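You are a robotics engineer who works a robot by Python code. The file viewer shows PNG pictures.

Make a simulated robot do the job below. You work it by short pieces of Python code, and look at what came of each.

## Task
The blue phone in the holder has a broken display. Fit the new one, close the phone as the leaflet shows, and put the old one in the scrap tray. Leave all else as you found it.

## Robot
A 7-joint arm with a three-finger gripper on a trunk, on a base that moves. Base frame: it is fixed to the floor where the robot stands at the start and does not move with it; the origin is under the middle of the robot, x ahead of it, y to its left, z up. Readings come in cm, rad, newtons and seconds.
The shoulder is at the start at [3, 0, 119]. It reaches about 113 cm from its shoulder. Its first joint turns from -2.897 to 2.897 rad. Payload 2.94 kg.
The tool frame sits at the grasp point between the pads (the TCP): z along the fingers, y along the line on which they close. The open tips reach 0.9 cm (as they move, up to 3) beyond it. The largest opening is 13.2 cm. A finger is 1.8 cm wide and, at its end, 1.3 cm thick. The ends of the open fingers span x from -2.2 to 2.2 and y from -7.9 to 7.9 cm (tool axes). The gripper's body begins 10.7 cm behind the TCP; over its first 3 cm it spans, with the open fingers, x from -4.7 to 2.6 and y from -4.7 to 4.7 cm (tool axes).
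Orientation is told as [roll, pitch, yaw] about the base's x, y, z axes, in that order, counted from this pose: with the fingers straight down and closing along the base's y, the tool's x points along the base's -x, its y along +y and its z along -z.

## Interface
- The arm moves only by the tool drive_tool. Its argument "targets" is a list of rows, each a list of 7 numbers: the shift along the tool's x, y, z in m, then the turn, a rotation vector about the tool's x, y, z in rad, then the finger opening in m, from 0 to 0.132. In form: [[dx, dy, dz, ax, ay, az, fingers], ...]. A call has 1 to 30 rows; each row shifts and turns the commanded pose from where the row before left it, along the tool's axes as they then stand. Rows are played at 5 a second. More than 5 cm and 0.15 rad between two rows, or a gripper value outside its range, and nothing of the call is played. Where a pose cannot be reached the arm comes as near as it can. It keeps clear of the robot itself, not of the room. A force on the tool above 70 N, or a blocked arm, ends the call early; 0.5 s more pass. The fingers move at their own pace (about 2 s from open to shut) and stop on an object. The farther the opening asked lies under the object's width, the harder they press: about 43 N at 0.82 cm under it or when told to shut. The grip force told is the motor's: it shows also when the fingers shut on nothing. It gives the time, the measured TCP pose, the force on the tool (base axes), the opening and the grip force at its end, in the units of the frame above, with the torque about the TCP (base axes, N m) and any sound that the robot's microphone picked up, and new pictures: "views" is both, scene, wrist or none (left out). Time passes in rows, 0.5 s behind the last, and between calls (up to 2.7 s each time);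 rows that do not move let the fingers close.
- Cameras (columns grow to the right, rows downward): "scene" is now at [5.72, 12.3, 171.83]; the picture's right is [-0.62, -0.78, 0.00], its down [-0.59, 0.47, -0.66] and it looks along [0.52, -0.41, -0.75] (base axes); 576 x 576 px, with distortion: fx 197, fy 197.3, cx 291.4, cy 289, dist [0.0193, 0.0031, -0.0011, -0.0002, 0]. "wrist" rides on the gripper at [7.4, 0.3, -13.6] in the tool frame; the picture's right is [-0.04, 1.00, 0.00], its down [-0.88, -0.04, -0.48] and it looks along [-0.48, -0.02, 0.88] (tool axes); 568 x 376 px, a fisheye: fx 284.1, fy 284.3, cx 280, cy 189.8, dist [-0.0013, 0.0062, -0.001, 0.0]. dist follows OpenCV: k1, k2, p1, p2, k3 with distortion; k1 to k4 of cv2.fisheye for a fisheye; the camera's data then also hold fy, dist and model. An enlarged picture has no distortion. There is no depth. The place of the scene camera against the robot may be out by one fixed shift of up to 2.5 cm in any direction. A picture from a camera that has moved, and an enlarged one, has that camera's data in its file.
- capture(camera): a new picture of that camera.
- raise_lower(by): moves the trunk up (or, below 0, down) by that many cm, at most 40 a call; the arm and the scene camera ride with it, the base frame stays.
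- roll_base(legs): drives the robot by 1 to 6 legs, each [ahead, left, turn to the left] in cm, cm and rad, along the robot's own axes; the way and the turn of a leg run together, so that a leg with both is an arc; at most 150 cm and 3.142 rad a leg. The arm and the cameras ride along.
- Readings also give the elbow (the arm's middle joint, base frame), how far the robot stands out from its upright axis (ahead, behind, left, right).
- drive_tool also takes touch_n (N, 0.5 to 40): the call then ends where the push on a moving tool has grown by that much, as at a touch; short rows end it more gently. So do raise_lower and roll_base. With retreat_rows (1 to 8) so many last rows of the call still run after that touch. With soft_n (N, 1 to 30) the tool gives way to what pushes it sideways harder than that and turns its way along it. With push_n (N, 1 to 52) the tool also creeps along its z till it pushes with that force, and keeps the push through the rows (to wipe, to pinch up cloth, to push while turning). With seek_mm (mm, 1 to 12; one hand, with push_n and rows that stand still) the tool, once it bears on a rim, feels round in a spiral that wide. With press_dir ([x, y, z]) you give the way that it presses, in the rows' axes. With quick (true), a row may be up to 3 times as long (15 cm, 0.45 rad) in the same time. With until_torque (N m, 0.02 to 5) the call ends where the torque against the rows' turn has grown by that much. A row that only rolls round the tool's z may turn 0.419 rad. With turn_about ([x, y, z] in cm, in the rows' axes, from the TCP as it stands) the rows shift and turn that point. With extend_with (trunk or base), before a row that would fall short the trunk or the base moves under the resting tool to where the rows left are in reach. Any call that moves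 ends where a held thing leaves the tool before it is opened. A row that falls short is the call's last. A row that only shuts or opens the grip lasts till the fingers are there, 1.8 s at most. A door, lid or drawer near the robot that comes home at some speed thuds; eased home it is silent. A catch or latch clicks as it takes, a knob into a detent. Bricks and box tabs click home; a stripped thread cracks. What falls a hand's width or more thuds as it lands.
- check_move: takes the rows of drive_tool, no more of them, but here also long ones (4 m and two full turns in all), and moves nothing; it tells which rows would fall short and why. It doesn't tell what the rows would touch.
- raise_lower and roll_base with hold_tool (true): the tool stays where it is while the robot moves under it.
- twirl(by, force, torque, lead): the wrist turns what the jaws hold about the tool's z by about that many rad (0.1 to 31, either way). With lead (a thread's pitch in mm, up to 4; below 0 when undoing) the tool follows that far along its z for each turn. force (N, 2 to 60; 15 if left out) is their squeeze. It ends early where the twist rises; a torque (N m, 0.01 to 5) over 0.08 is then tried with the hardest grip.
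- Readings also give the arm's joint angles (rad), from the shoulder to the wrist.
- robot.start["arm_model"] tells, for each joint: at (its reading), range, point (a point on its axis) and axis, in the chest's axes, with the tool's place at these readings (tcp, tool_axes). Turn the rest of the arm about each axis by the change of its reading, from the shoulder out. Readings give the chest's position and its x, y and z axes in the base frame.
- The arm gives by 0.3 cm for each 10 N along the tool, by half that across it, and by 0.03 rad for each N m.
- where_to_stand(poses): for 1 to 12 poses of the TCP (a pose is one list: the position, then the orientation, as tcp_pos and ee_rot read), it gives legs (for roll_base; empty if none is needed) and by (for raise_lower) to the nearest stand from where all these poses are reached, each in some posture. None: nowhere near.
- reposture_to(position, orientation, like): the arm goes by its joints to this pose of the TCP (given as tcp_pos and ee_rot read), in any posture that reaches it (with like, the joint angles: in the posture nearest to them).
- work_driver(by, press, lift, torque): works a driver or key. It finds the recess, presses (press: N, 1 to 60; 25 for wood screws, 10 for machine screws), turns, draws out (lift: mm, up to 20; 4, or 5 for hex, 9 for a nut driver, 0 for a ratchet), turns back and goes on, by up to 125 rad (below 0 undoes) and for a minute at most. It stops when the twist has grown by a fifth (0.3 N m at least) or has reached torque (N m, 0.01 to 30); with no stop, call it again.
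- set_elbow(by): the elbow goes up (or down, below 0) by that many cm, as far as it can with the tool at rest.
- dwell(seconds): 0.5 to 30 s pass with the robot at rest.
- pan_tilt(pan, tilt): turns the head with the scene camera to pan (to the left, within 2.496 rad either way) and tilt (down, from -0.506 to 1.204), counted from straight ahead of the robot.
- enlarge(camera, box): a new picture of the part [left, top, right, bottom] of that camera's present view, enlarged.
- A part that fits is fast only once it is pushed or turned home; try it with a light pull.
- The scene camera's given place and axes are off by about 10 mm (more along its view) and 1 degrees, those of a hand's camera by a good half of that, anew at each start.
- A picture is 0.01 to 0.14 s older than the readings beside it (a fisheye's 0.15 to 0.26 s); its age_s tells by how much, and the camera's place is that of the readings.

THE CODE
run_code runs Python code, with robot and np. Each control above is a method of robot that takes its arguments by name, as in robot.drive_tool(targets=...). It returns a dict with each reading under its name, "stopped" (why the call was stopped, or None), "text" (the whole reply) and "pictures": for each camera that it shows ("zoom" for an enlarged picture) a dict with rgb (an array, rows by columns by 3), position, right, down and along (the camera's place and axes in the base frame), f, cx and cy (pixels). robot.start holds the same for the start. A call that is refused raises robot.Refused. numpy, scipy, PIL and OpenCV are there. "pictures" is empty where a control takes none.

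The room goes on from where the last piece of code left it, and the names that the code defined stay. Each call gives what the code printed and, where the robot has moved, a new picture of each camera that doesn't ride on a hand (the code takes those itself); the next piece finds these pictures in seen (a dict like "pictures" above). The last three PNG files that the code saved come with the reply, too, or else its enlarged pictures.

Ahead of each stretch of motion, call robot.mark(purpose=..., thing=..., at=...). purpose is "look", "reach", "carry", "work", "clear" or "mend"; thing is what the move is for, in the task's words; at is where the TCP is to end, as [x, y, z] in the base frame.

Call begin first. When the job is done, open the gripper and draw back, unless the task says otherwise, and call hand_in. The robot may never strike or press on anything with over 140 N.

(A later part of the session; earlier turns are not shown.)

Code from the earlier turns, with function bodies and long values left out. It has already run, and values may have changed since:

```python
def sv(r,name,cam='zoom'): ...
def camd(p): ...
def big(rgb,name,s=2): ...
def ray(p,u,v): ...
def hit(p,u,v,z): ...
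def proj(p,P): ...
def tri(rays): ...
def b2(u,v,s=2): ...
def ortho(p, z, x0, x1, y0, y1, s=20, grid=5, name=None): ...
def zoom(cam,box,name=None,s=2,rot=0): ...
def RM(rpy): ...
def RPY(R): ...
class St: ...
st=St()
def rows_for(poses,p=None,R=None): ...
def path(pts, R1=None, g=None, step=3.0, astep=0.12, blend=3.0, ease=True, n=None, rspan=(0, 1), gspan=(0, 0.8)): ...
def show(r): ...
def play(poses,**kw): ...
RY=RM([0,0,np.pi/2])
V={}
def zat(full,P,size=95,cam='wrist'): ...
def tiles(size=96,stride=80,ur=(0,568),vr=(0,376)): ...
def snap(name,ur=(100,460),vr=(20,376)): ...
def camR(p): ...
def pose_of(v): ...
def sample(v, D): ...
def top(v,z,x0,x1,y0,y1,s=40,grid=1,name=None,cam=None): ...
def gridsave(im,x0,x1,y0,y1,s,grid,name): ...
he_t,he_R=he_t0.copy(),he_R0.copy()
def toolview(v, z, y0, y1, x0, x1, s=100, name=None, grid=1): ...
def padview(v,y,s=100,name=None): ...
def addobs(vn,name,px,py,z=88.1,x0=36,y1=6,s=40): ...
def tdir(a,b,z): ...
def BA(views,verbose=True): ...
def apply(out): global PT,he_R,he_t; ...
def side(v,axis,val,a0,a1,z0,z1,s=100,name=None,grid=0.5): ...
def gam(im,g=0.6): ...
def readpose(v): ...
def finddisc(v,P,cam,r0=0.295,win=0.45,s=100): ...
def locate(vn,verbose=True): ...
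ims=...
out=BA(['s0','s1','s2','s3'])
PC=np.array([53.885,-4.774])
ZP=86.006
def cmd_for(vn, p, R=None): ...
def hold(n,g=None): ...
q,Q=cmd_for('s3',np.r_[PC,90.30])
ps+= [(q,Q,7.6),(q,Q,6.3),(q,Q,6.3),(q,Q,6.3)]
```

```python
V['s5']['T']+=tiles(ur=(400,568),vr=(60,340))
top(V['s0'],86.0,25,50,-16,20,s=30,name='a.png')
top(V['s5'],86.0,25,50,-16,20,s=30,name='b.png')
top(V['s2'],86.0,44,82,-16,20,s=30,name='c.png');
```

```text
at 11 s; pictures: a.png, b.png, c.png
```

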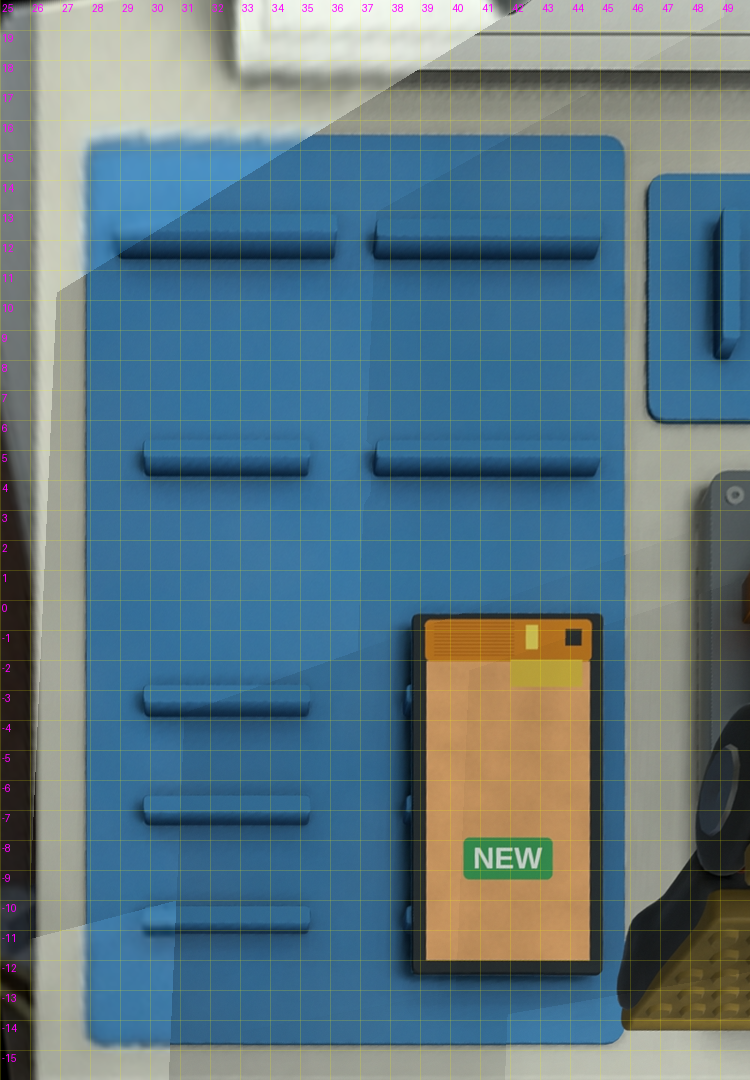

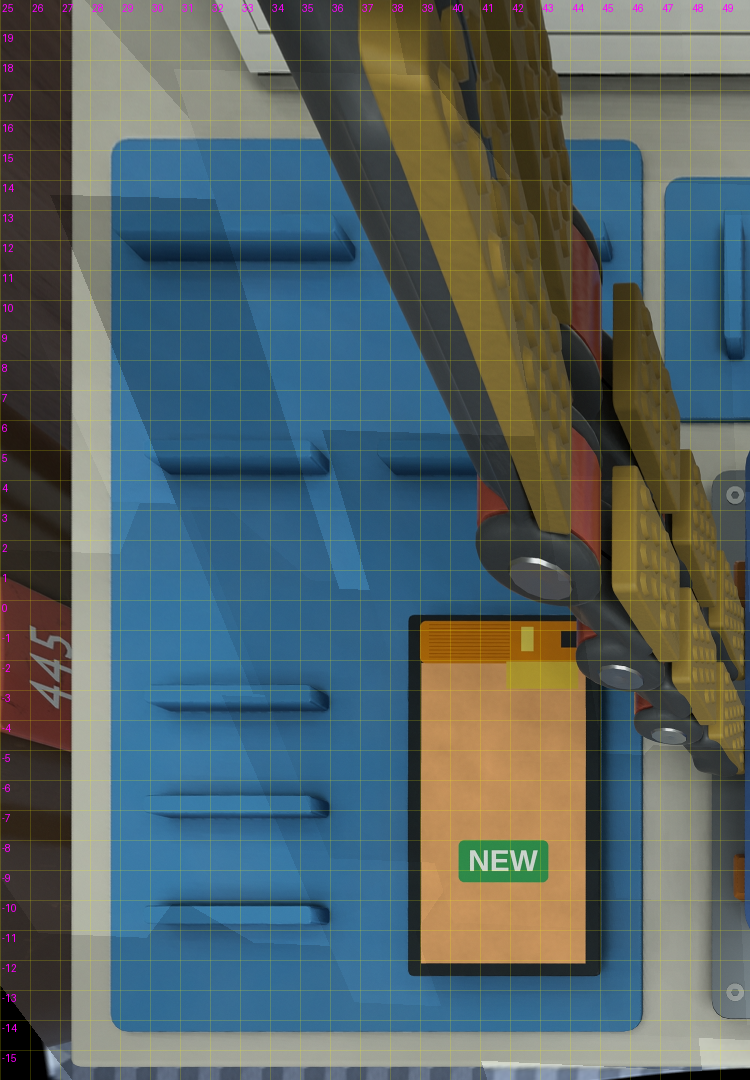

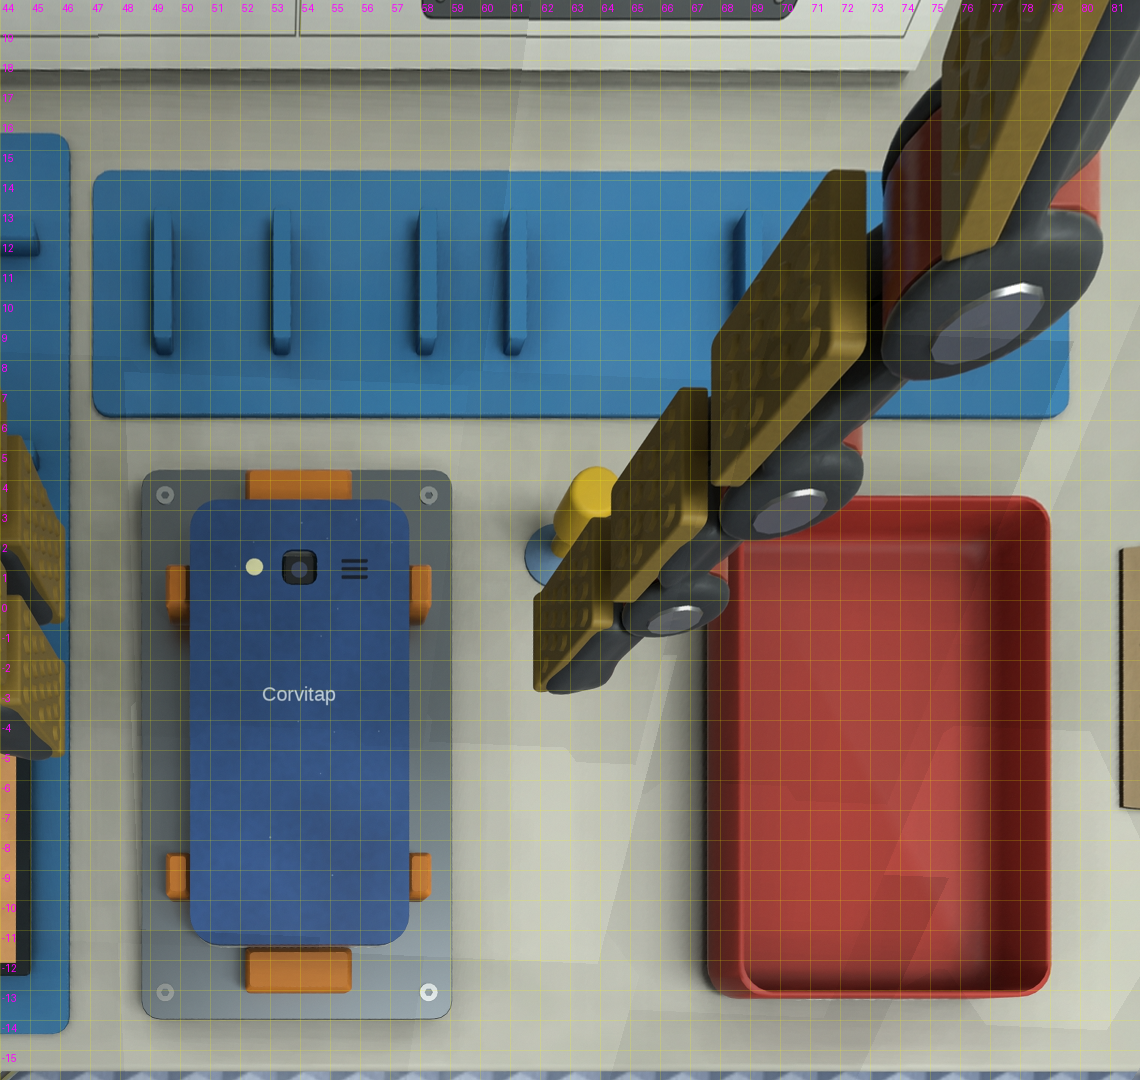

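```python
robot.mark(purpose='carry',thing='back cover to the mat',at=[41.3,8.73,88.75])
OFFD=np.array([0.03,-0.05,-0.32])   # command minus real, after a downward move
play(path([st.p+[-1,1,1.2],np.array([41.3,8.73,93.0])+OFFD,np.array([41.3,8.73,89.5])+OFFD],RY,step=2.5,blend=2.5))
snap('s6'); v=V['s6']; pt,Rt=readpose(v); v['tool']=(pt,Rt); v['cam']=(pt+Rt@he_t,Rt@he_R); print(pt,RPY(Rt))
top(v,86.0,28,52,-3,19,s=40,name='a.png')
zoom('scene',[228,300,300,372],'b.png');
```

```text
t 14.0 tcp [41.44, 8.75, 89.49] rot [0.002, 0.002, 1.568] F [0.5, 0.2, -0.1] T [0.03, -0.01, 0.0] w 6.79 gf 20.7 | stopped: None
    joints allow a turn about the tool's z of: [4.363, -1.571]
[41.24594662  8.67447325 89.55727815] [0.0022368  0.00389114 1.56976421]
8.01 times; ;
at 14 s; pictures: scene, a.png, b.png
```

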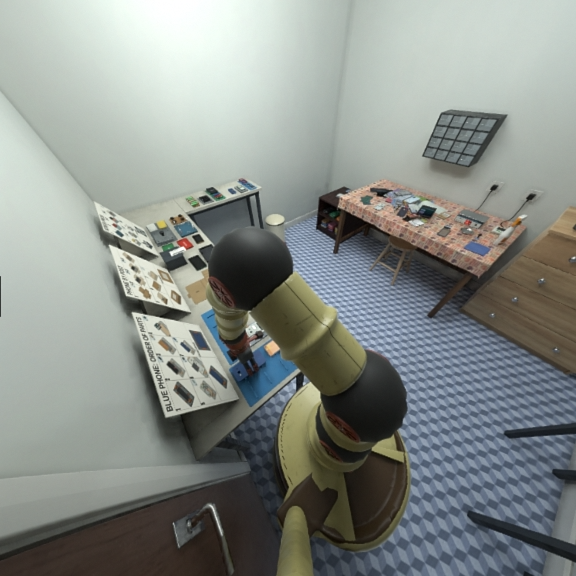

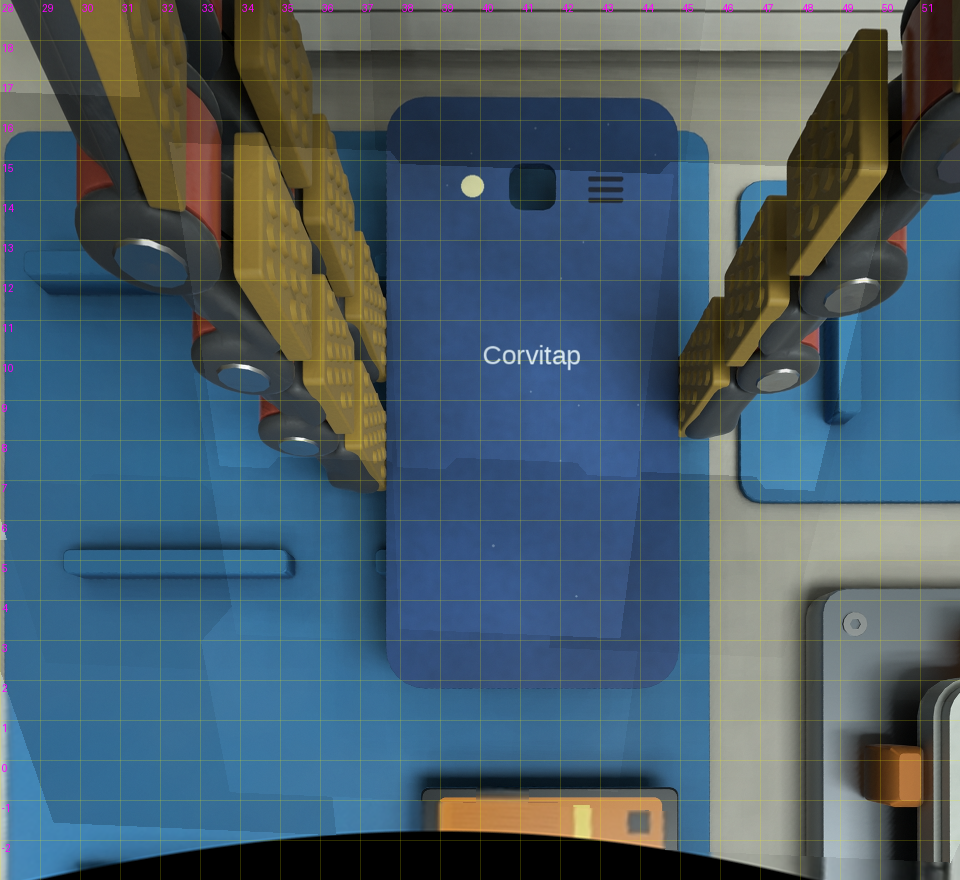

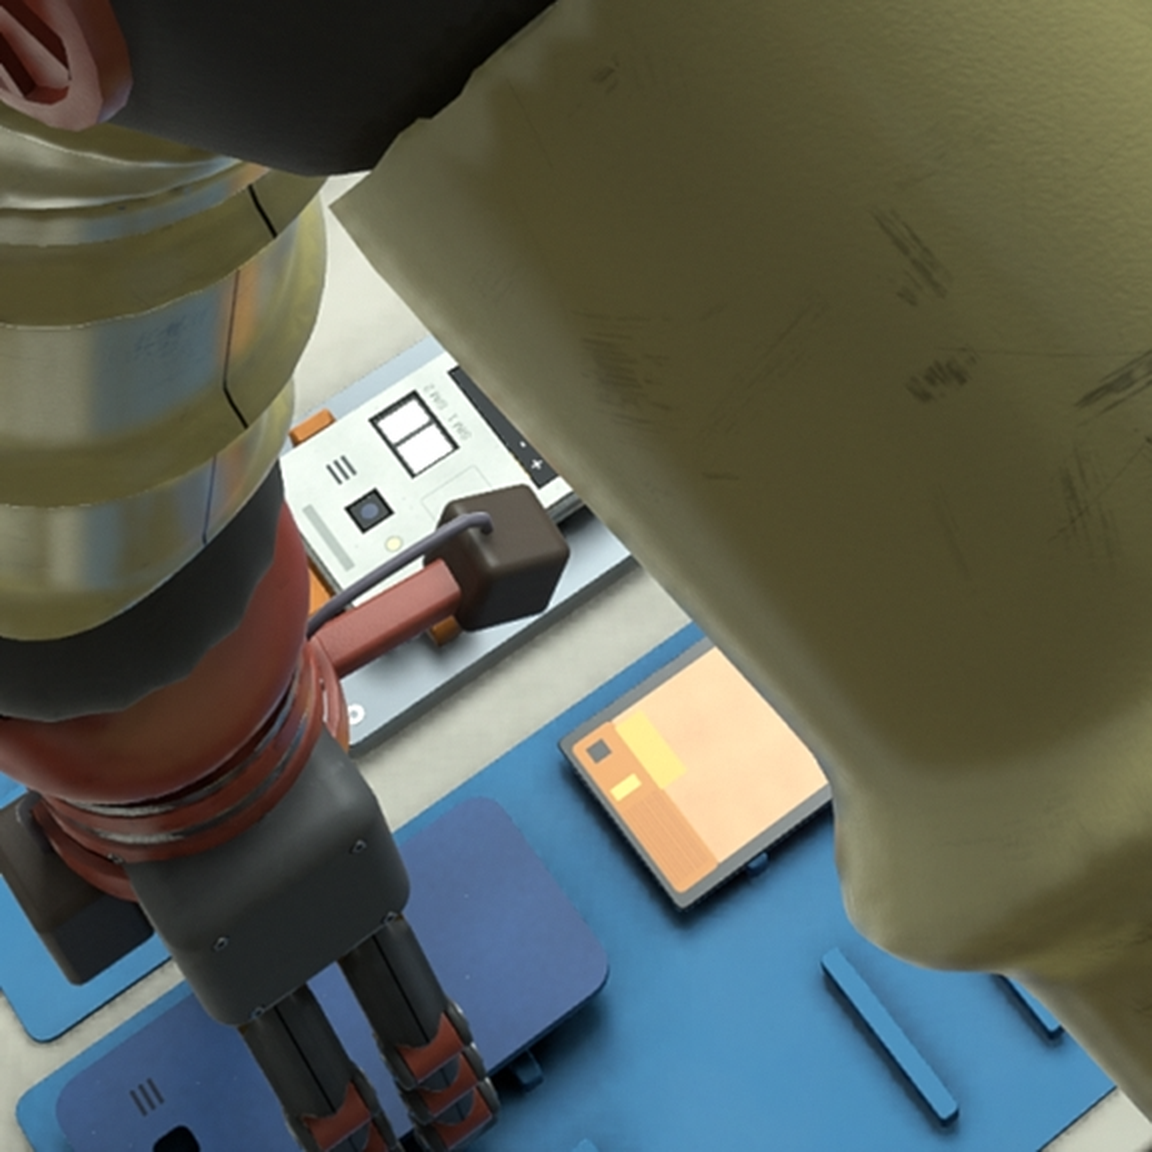

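```python
r=play(path([st.p+[0,0,-1.05]],n=6,ease=False),touch_n=2.5)
print(r['text'])
```

```text
t 15.8 tcp [41.38, 8.62, 88.67] rot [0.002, 0.0, 1.568] F [-0.2, 0.9, 0.4] T [0.02, -0.04, 0.04] w 6.79 gf 21.1 | stopped: stopped in row 6: the force on the tool changed by as much as was asked; the commanded pose now lies on the row's line, as far along as the tool got
    joints allow a turn about the tool's z of: [4.363, -1.571] / stopped in row 6: the force on the tool changed by as much as was asked; the commanded pose now lies on the row's line, as far along as the tool got
t: 15.8
tcp_pos: [41.38, 8.62, 88.67]
ee_rot: [0.002, 0.0, 1.568]
wrist_force: [-0.2, 0.9, 0.4]
torque: [0.02, -0.04, 0.04]
gripper_width: 6.79
gripper_force: 21.1
joint angles: [-0.22, 0.105, 0.717, 1.99, -0.003, 0.328, -1.346]
elbow: [23.88, 4.52, 153.57]
joints allow a turn about the tool's z of: [4.363, -1.571]
trunk travel left (down, up): [-25.4, 28.6]
robot x, y, heading: [0.21, 0.07, 0.0]
stands out: [47.1, 27.0, 27.1, 27.0]
chest position: [0.32, 0.16, 119.01]
chest axes: [[1.0, 0.0, -0.0036], [0.0, 1.0, -0.0017], [0.0036, 0.0017, 1.0]]
head pan, tilt: [-0.67, 0.848]
stopped in row 6: the force on the tool changed by as much as was asked; the commanded pose now lies on the row's line, as far along as the tool got
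at 16 s; pictures: scene
```

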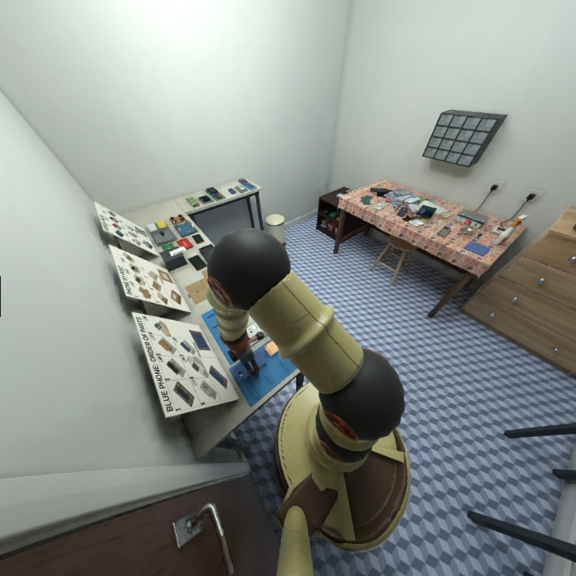

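```python
st.p=np.array([41.33,8.68,88.67])
def play(poses,**kw):
    p0=st.p.copy()
    r=robot.drive_tool(targets=rows_for(poses),**kw)
    st.last=r; st.g=poses[-1][2]; m=np.array(r['tcp_pos'],float)
    if r['stopped']:
        import re
        k=re.search(r'row (\d+)',r['stopped']); k=int(k.group(1))-1 if k else len(poses)-1
        a=poses[k-1][0] if k>0 else p0; b=poses[k][0]; d=b-a
        if np.linalg.norm(d)<1e-6: d=b-p0
        if np.linalg.norm(d)>1e-6 and "row's line" in r['stopped']: d=d/np.linalg.norm(d); st.p=a+d*((m-a)@d)
        else: st.p=m
        st.R=poses[k][1].copy(); st.g=poses[k][2]
    elif 'push_n' in kw:
        st.p=poses[-1][0].copy(); st.p[2]=m[2]; st.R=poses[-1][1].copy()
    elif 'soft_n' in kw:
        st.p=m; st.R=RM(r['ee_rot'])
    else:
        st.p=poses[-1][0].copy(); st.R=poses[-1][1].copy()
    st.log.append((st.p.copy(),st.R.copy(),r)); show(r); return r
def show(r):
    print('t',r.get('t'),'tcp',r['tcp_pos'],'rot',r['ee_rot'],'F',r['wrist_force'],'T',r['torque'],'w',r['gripper_width'],'gf',r['gripper_force'],'cmd',st.p.round(2))
    known=('t:','tcp_pos','ee_rot','wrist_force','torque','gripper_','joint','elbow','trunk travel','robot x','stands out','chest','head pan')
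    ex=[l for l in r['text'].split('\n') if not l.startswith(known)]
    if ex: print('   ',' / '.join(ex))
def byread(vn):
    v=V[vn]; pt,Rt=readpose(v); pt=(pt+np.array(v['r']['tcp_pos']))/2; v['tool']=(pt,Rt); v['cam']=(pt+Rt@he_t,Rt@he_R); print(vn,'read',pt.round(3),RPY(Rt).round(4))
robot.mark(purpose='clear',thing='back cover',at=[41.3,8.7,92])
play(hold(1,7.6))
robot.mark(purpose='reach',thing='battery',at=[53.9,-5,96])
play(path([st.p+[0,0,5],[53.9,-5,96]],RY,7.6,step=3.0))
snap('s7',ur=(90,460)); locate('s7')
top(V['s7'],87.75,48,60,-14,4,s=70,name='a.png'); zoom('scene',[236,304,284,352],'b.png'); big(V['s7']['full']['rgb'],'c.png')
```

```text
t 16.5 tcp [41.2, 8.52, 88.71] rot [0.002, 0.002, 1.568] F [-0.5, 0.5, 0.4] T [0.02, 0.01, 0.04] w 7.65 gf 0.1 cmd [41.33  8.68 88.67]
    mean force: [0.04, -0.16, -0.11]
t 19.5 tcp [53.74, -4.86, 95.97] rot [0.002, 0.002, 1.568] F [0.5, -0.3, 0.2] T [0.03, 0.01, 0.01] w 7.65 gf 0.1 cmd [53.9 -5.  96. ]
s7 scores [0.79, 0.75, 0.75, 0.8] cost 1.7 tool [53.712 -4.963 96.122] [0.0021 0.0032 1.5682] | read [53.69 -4.83 96.07] [0.0029 0.0034 1.5699] | cmd [53.9 -5.  96. ] [0.     0.     1.5708]
12.03 times;;
at 20 s; pictures: scene, a.png, b.png, c.png
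```

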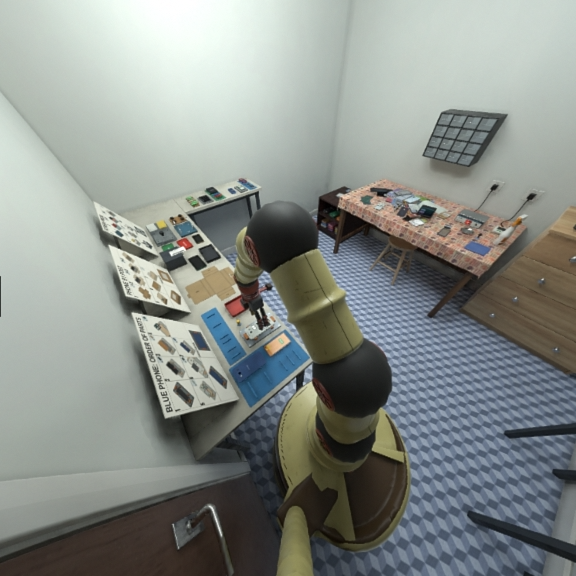

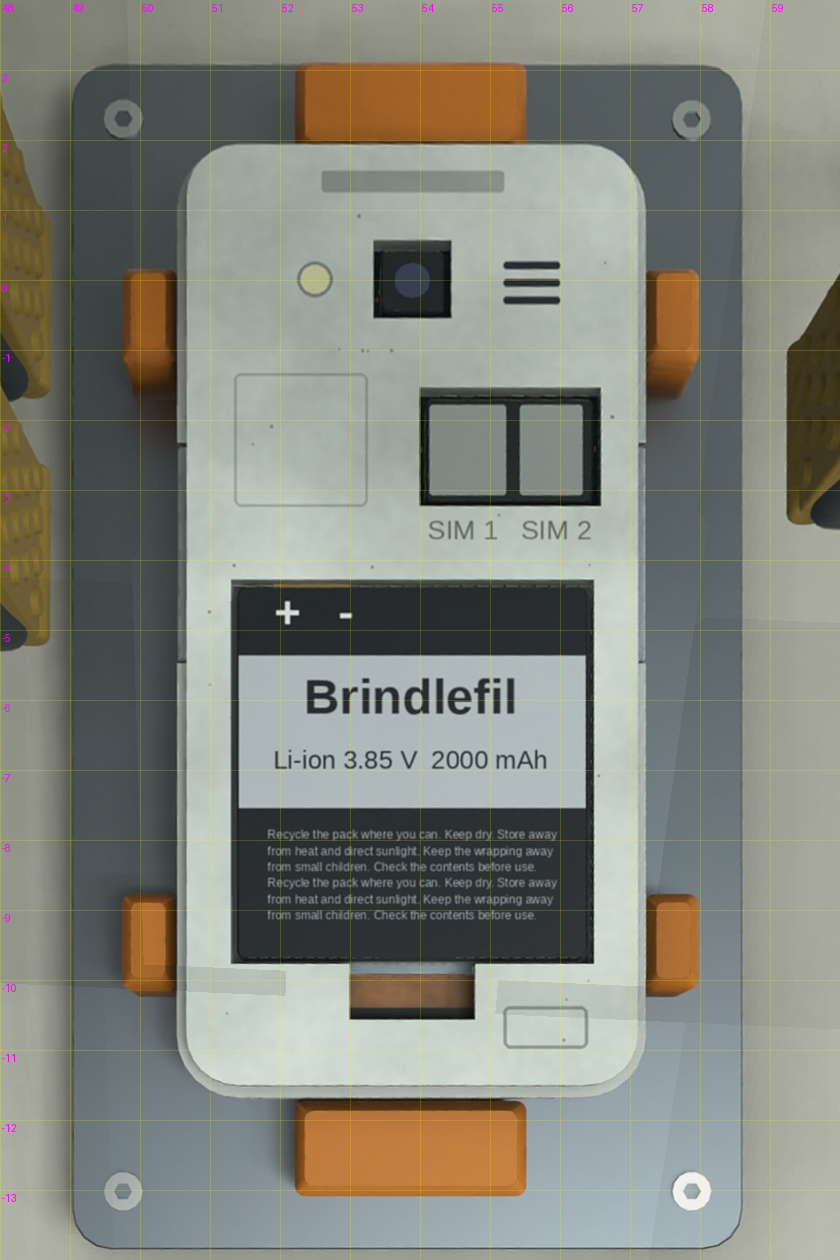

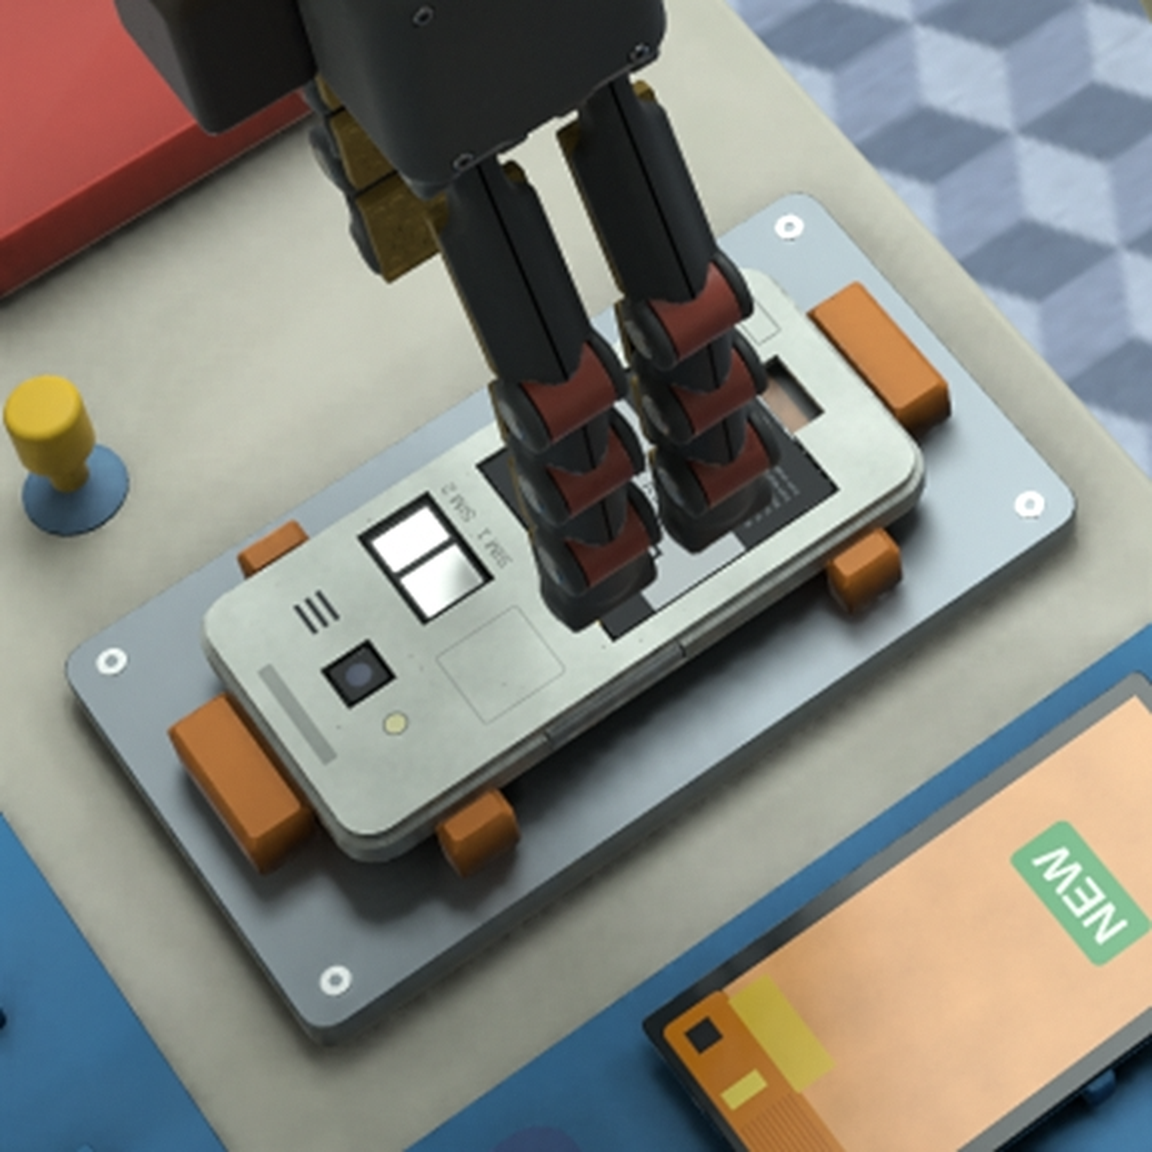

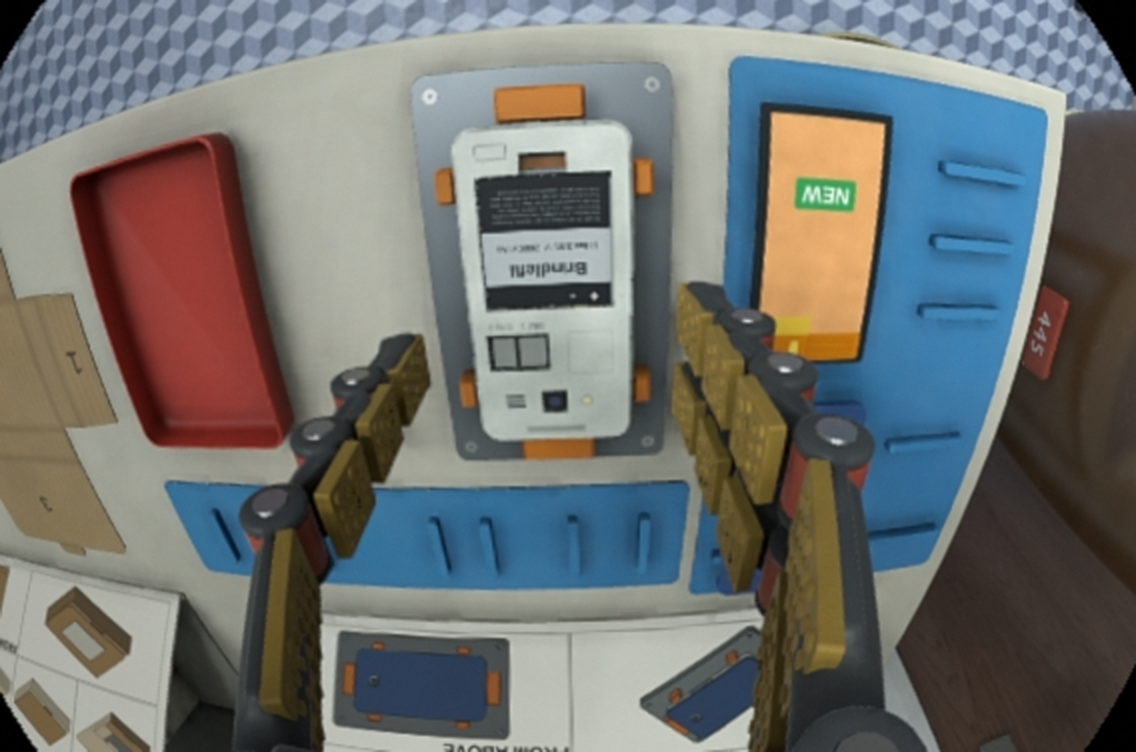

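```python
a=top(V['s1'],85.3,59,67,-1,7,s=80); b=top(V['s2'],85.3,59,67,-1,7,s=80)
gridsave(a,59,67,-1,7,80,1,'a.png'); gridsave(b,59,67,-1,7,80,1,'b.png')
```

```text
at 20 s; pictures: a.png, b.png
```

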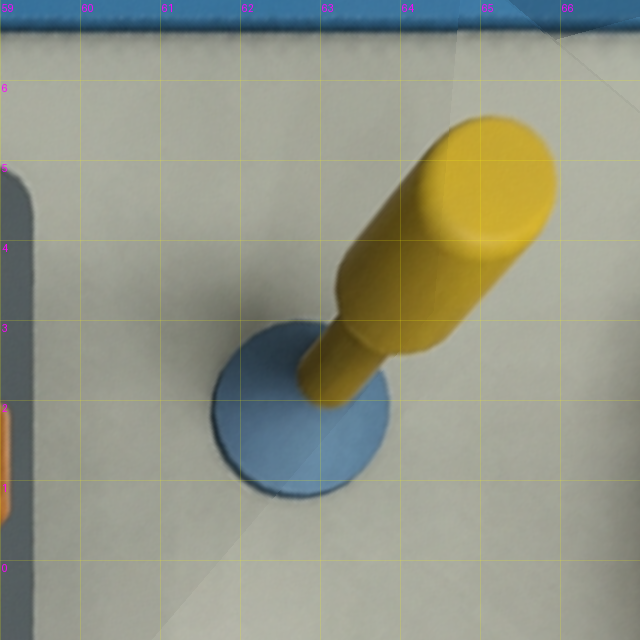

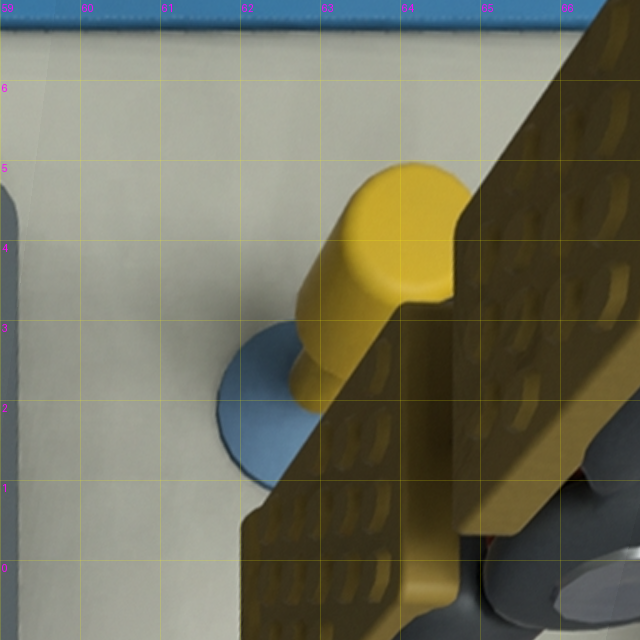

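```python
def tray(vn,px,py,z,x0,y1,s):
    c,Rc=pose_of(V[vn]); d=np.array([x0+px/s,y1-py/s,z])-c; return c,d/np.linalg.norm(d)
print(tri([tray('s1',300,409,85.3,59,7,80),tray('s2',304,409,85.3,59,7,80)]))
print(tri([tray('s1',488,185,85.3,59,7,80),tray('s2',413,232,85.3,59,7,80)]))
for q in ((402,287),(330,374),(488,185)):
    print(tri([tray('s1',*q,85.3,59,7,80),(np.array([62.88,2.0,0]),np.array([0,0,1.]))]))
```

```text
(array([62.84888514,  1.98708877, 85.15519035]), [0.013, 0.013])
(array([62.86944447,  2.02441261, 88.35181514]), [0.009, 0.009])
(array([62.86728517,  2.01069784, 86.9797397 ]), [0.017, 0.017])
(array([62.87161957,  2.00705614, 85.69204874]), [0.011, 0.011])
(array([62.86788077,  2.01019774, 88.36769263]), [0.016, 0.016])
at 20 s; pictures: none, as the robot has not moved
```

```python
CUP0=np.array([62.86,2.0])
robot.mark(purpose='reach',thing='suction cup',at=[62.86,2.0,89.55])
o=np.array([0.08,0.03,-0.3])
ps=path([np.r_[CUP0,95.0]+o,np.r_[CUP0,89.55]+o],RY,3.4,step=2.0,blend=2.5)
play(ps)
snap('s8',ur=(180,460),vr=(60,300)); byread('s8'); locate('s8')
top(V['s8'],88.35,58,68,-3,7,s=80,name='a.png');top(V['s8'],85.15,58,68,-3,7,s=80,name='b.png');
```

```text
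t 22.4 tcp [63.01, 2.15, 89.23] rot [0.0, -0.001, 1.57] F [0.4, 0.3, -0.4] T [-0.03, -0.01, 0.0] w 3.41 gf 0.1 cmd [62.94  2.03 89.25]
s8 read [62.922  2.142 89.312] [7.0000e-04 2.0000e-04 1.5701e+00]
code15:14: RuntimeWarning: invalid value encountered in scalar divide
  di=0.5*(sc[j,i-1]-sc[j,i+1])/(sc[j,i-1]-2*sc[j,i]+sc[j,i+1]); dj=0.5*(sc[j-1,i]-sc[j+1,i])/(sc[j-1,i]-2*sc[j,i]+sc[j+1,i])
s8 scores [0.13, 0.29, -0.0, -0.0] cost 0.0 tool [62.834  2.135 89.395] [7.0000e-04 2.0000e-04 1.5701e+00] | read [62.83  2.13 89.39] [7.0000e-04 2.0000e-04 1.5701e+00] | cmd [62.94  2.03 89.25] [0.     0.     1.5708]
at 22 s; pictures: scene, a.png, b.png
```

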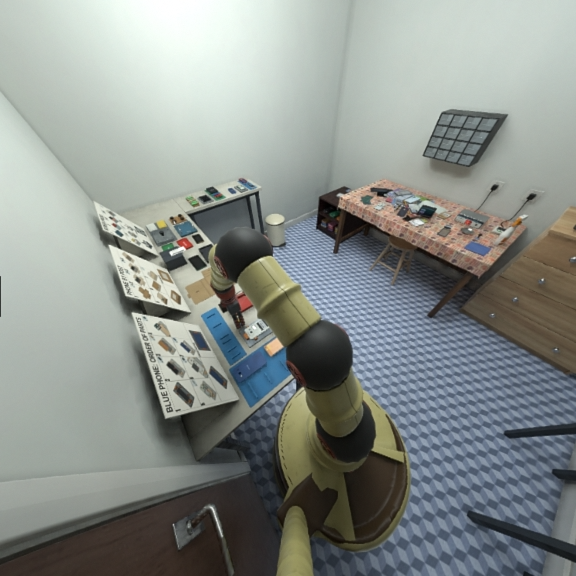

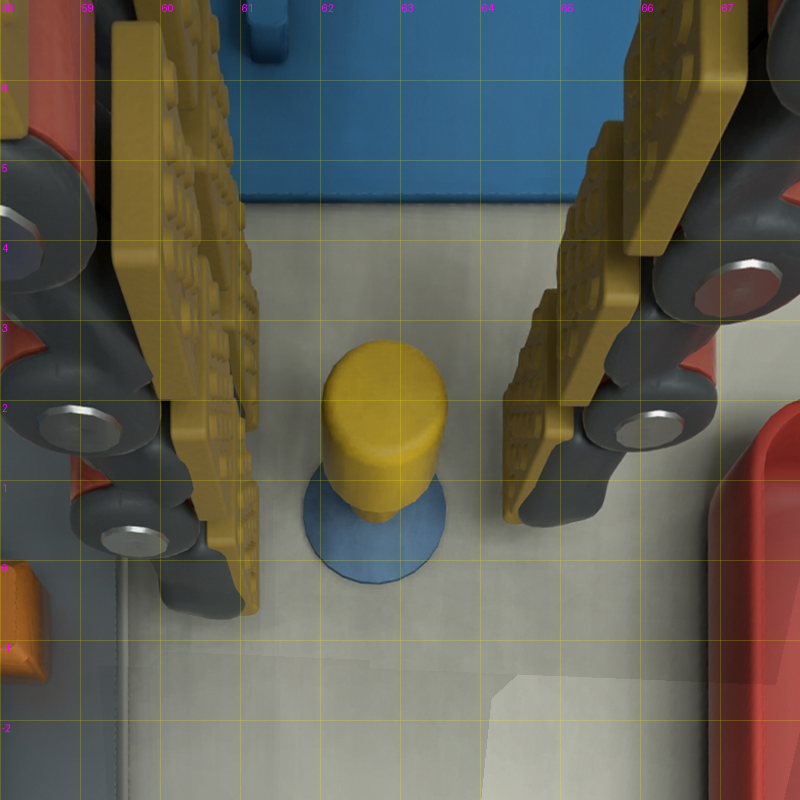

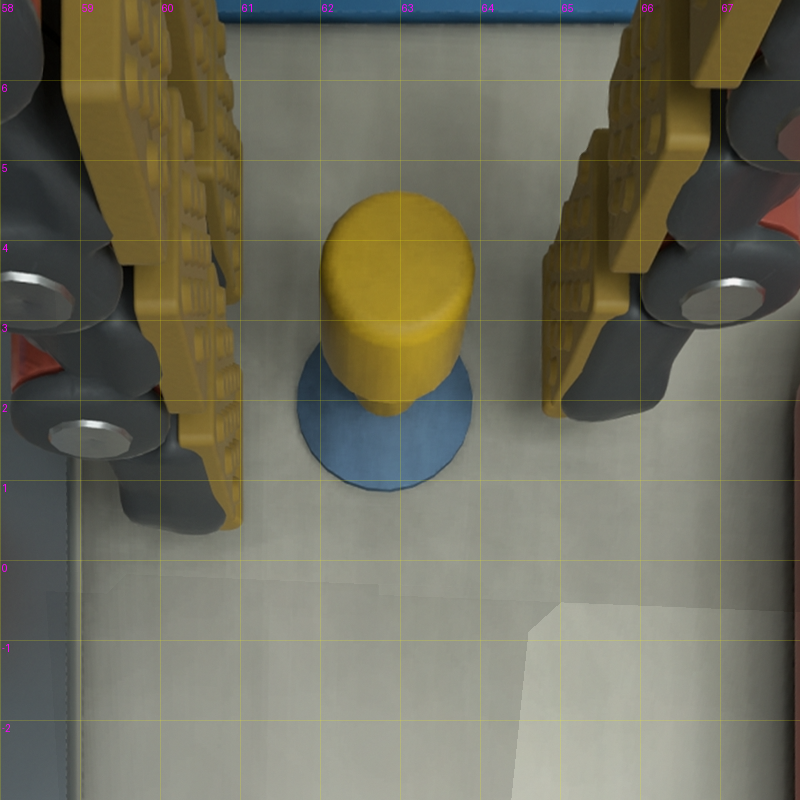

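```python
q=st.p+[-0.02,-0.16,0.1]
play([(q,st.R,2.2),(q,st.R,2.2),(q,st.R,0.9),(q,st.R,0.9)])
CUPHOME=st.p.copy()
snap('s9',ur=(200,360),vr=(110,260)); byread('s9')
top(V['s9'],85.15,58,68,-3,7,s=80,name='a.png')
BAT=np.array([53.885,-7.02])
if 1.2<st.last['gripper_width']<1.8:
    robot.mark(purpose='carry',thing='suction cup to the battery',at=[53.885,-7.02,92.7])
    play(path([st.p+[0,0,4.8],np.r_[BAT,94.2],np.r_[BAT,92.5]],RY,step=2.0,blend=2.0))
    snap('s10'); locate('s10')
    top(V['s10'],87.72,48,60,-13,-1,s=80,name='b.png'); big(V['s10']['full']['rgb'],'c.png')
```

```text
t 23.9 tcp [63.04, 1.88, 89.39] rot [0.002, 0.002, 1.57] F [1.7, -2.9, 0.3] T [-0.14, -0.04, 0.05] w 1.5 gf 24.0 cmd [62.92  1.87 89.35]
    mean force: [0.01, -0.22, -0.1]
s9 read [62.994  1.895 89.393] [2.8000e-03 1.3000e-03 1.5698e+00]
t 26.5 tcp [53.85, -7.05, 92.68] rot [0.002, 0.0, 1.568] F [0.8, -0.1, 1.1] T [0.02, 0.01, -0.02] w 1.5 gf 23.4 cmd [53.88 -7.02 92.5 ]
s10 scores [0.2, 0.15, 0.59, 0.74] cost 0.8 tool [53.707 -7.01  92.914] [0.0038 0.0019 1.5684] | read [53.78 -7.   92.86] [0.0035 0.0018 1.5701] | cmd [53.88 -7.02 92.5 ] [0.     0.     1.5708]
at 26 s; pictures: scene, a.png, b.png, c.png
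```

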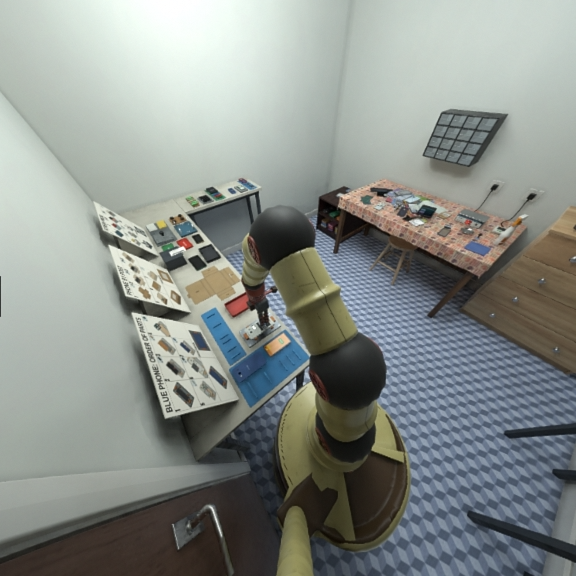

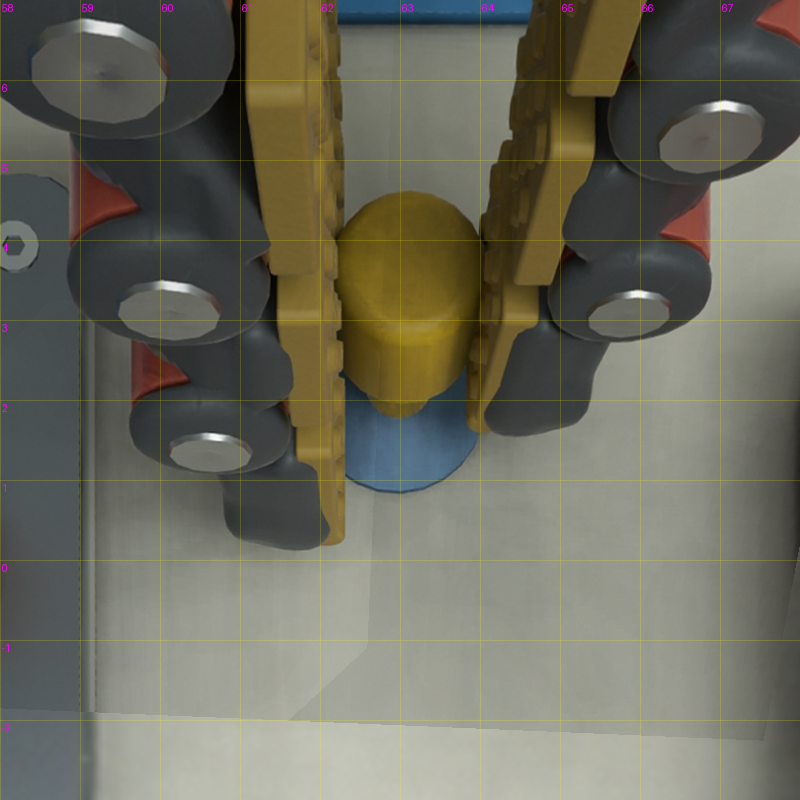

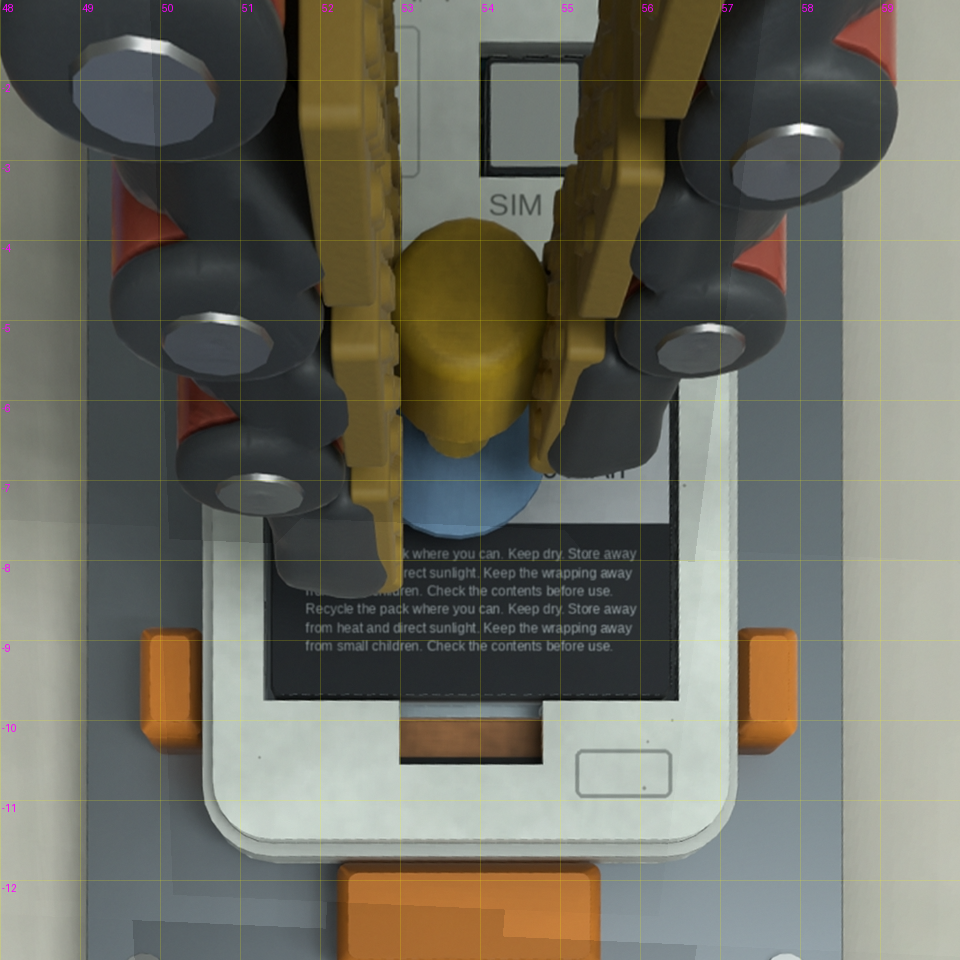

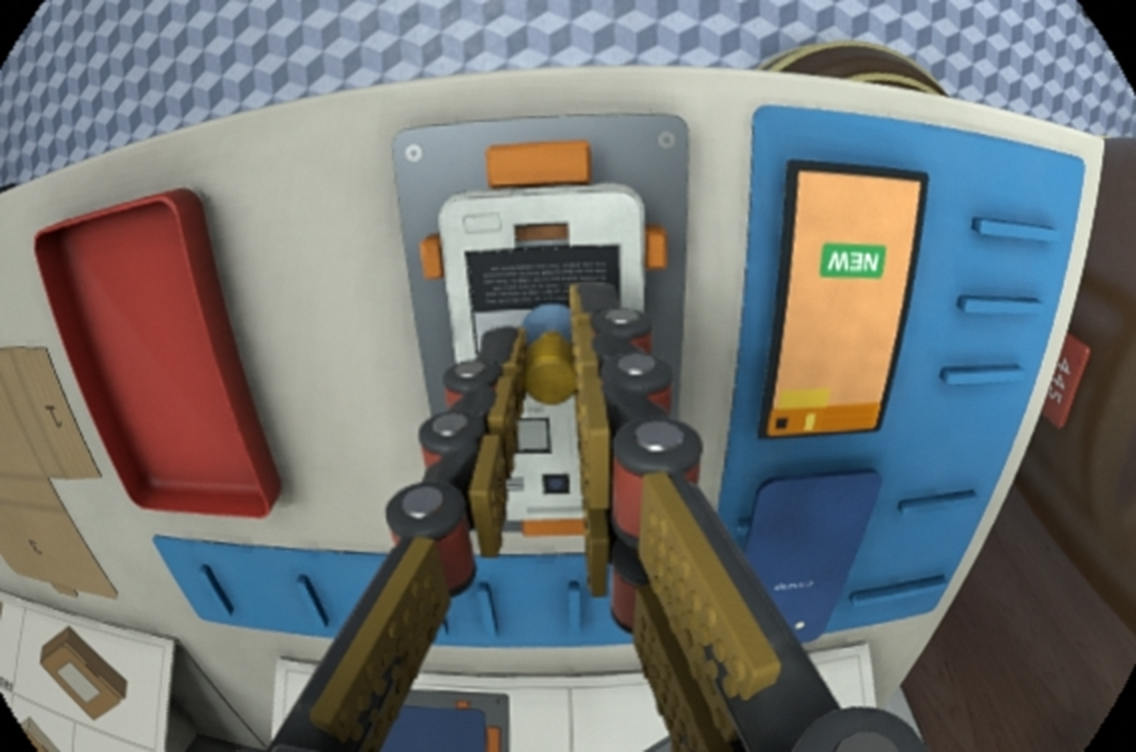

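```python
robot.mark(purpose='work',thing='press the suction cup on the battery',at=[53.885,-7.02,92.0])
q=st.p+[0.17,0,-0.5]
ps=[(q,st.R,0.9)]+[(q+[0,0,-0.12*i],st.R,0.9) for i in range(1,8)]
r=play(ps,touch_n=8)
snap('s11',ur=(170,380),vr=(20,260)); locate('s11')
top(V['s11'],87.72,48,60,-13,-1,s=80,name='a.png');
```

```text
t 28.4 tcp [53.97, -7.14, 91.96] rot [0.002, 0.002, 1.568] F [0.8, -1.2, 2.6] T [-0.01, -0.03, -0.02] w 1.5 gf 23.3 cmd [54.06 -7.02 91.96]
    stopped in row 7: the force on the tool changed by as much as was asked; the commanded pose now lies on the row's line, as far along as the tool got
s11 scores [0.25, 0.57, 0.57, 0.72] cost 24.8 tool [53.925 -7.133 92.084] [ 1.3000e-03 -3.0000e-03  1.5646e+00] | read [53.78 -7.14 91.97] [0.0032 0.0033 1.5702] | cmd [54.06 -7.02 91.96] [0.     0.     1.5708]
at 28 s; pictures: scene, a.png
```

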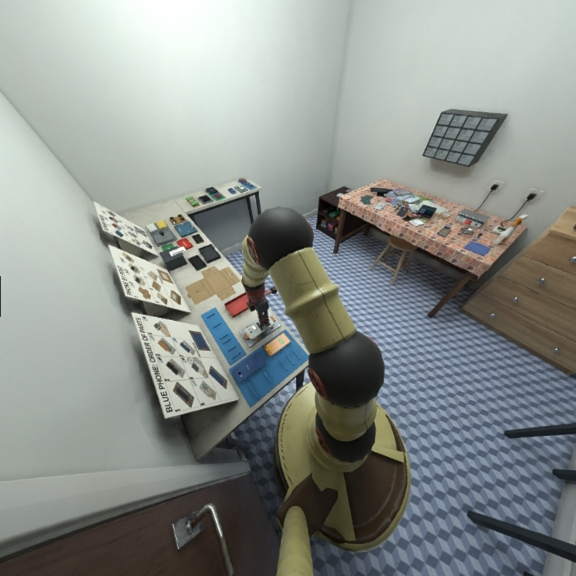

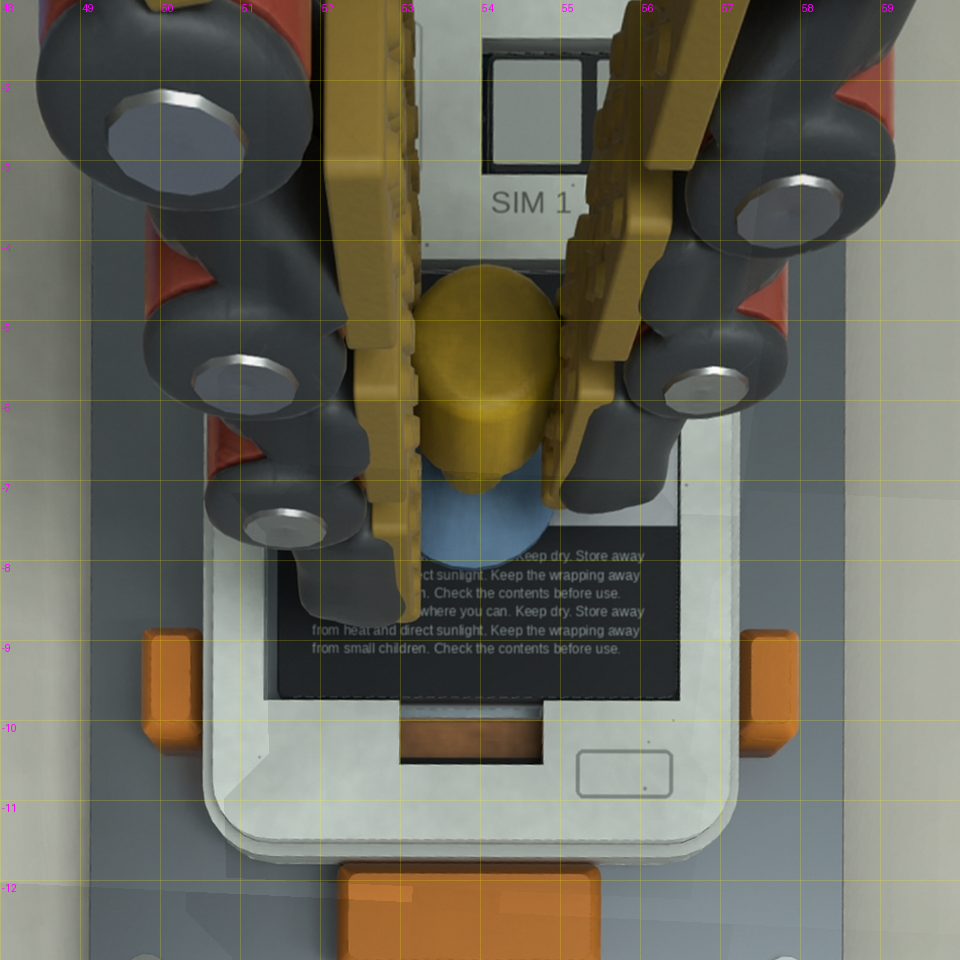

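```python
robot.mark(purpose='carry',thing='battery out of its bay',at=[53.9,-7.05,94.0])
r=play(path([st.p+[-0.05,0,2.0]],n=6,ease=False),touch_n=15)
snap('s12',ur=(170,380),vr=(20,260)); byread('s12')
big(V['s12']['full']['rgb'],'a.png'); zoom('scene',[236,304,284,352],'b.png');
```

```text
t 30.4 tcp [53.95, -6.94, 93.87] rot [0.002, 0.0, 1.568] F [0.2, 0.6, -0.7] T [-0.01, 0.01, 0.01] w 1.5 gf 22.8 cmd [54.   -7.02 93.96]
s12 read [53.93  -6.953 93.909] [4.8000e-03 9.0000e-04 1.5685e+00]
12.03 times;;
at 30 s; pictures: scene, a.png, b.png
```

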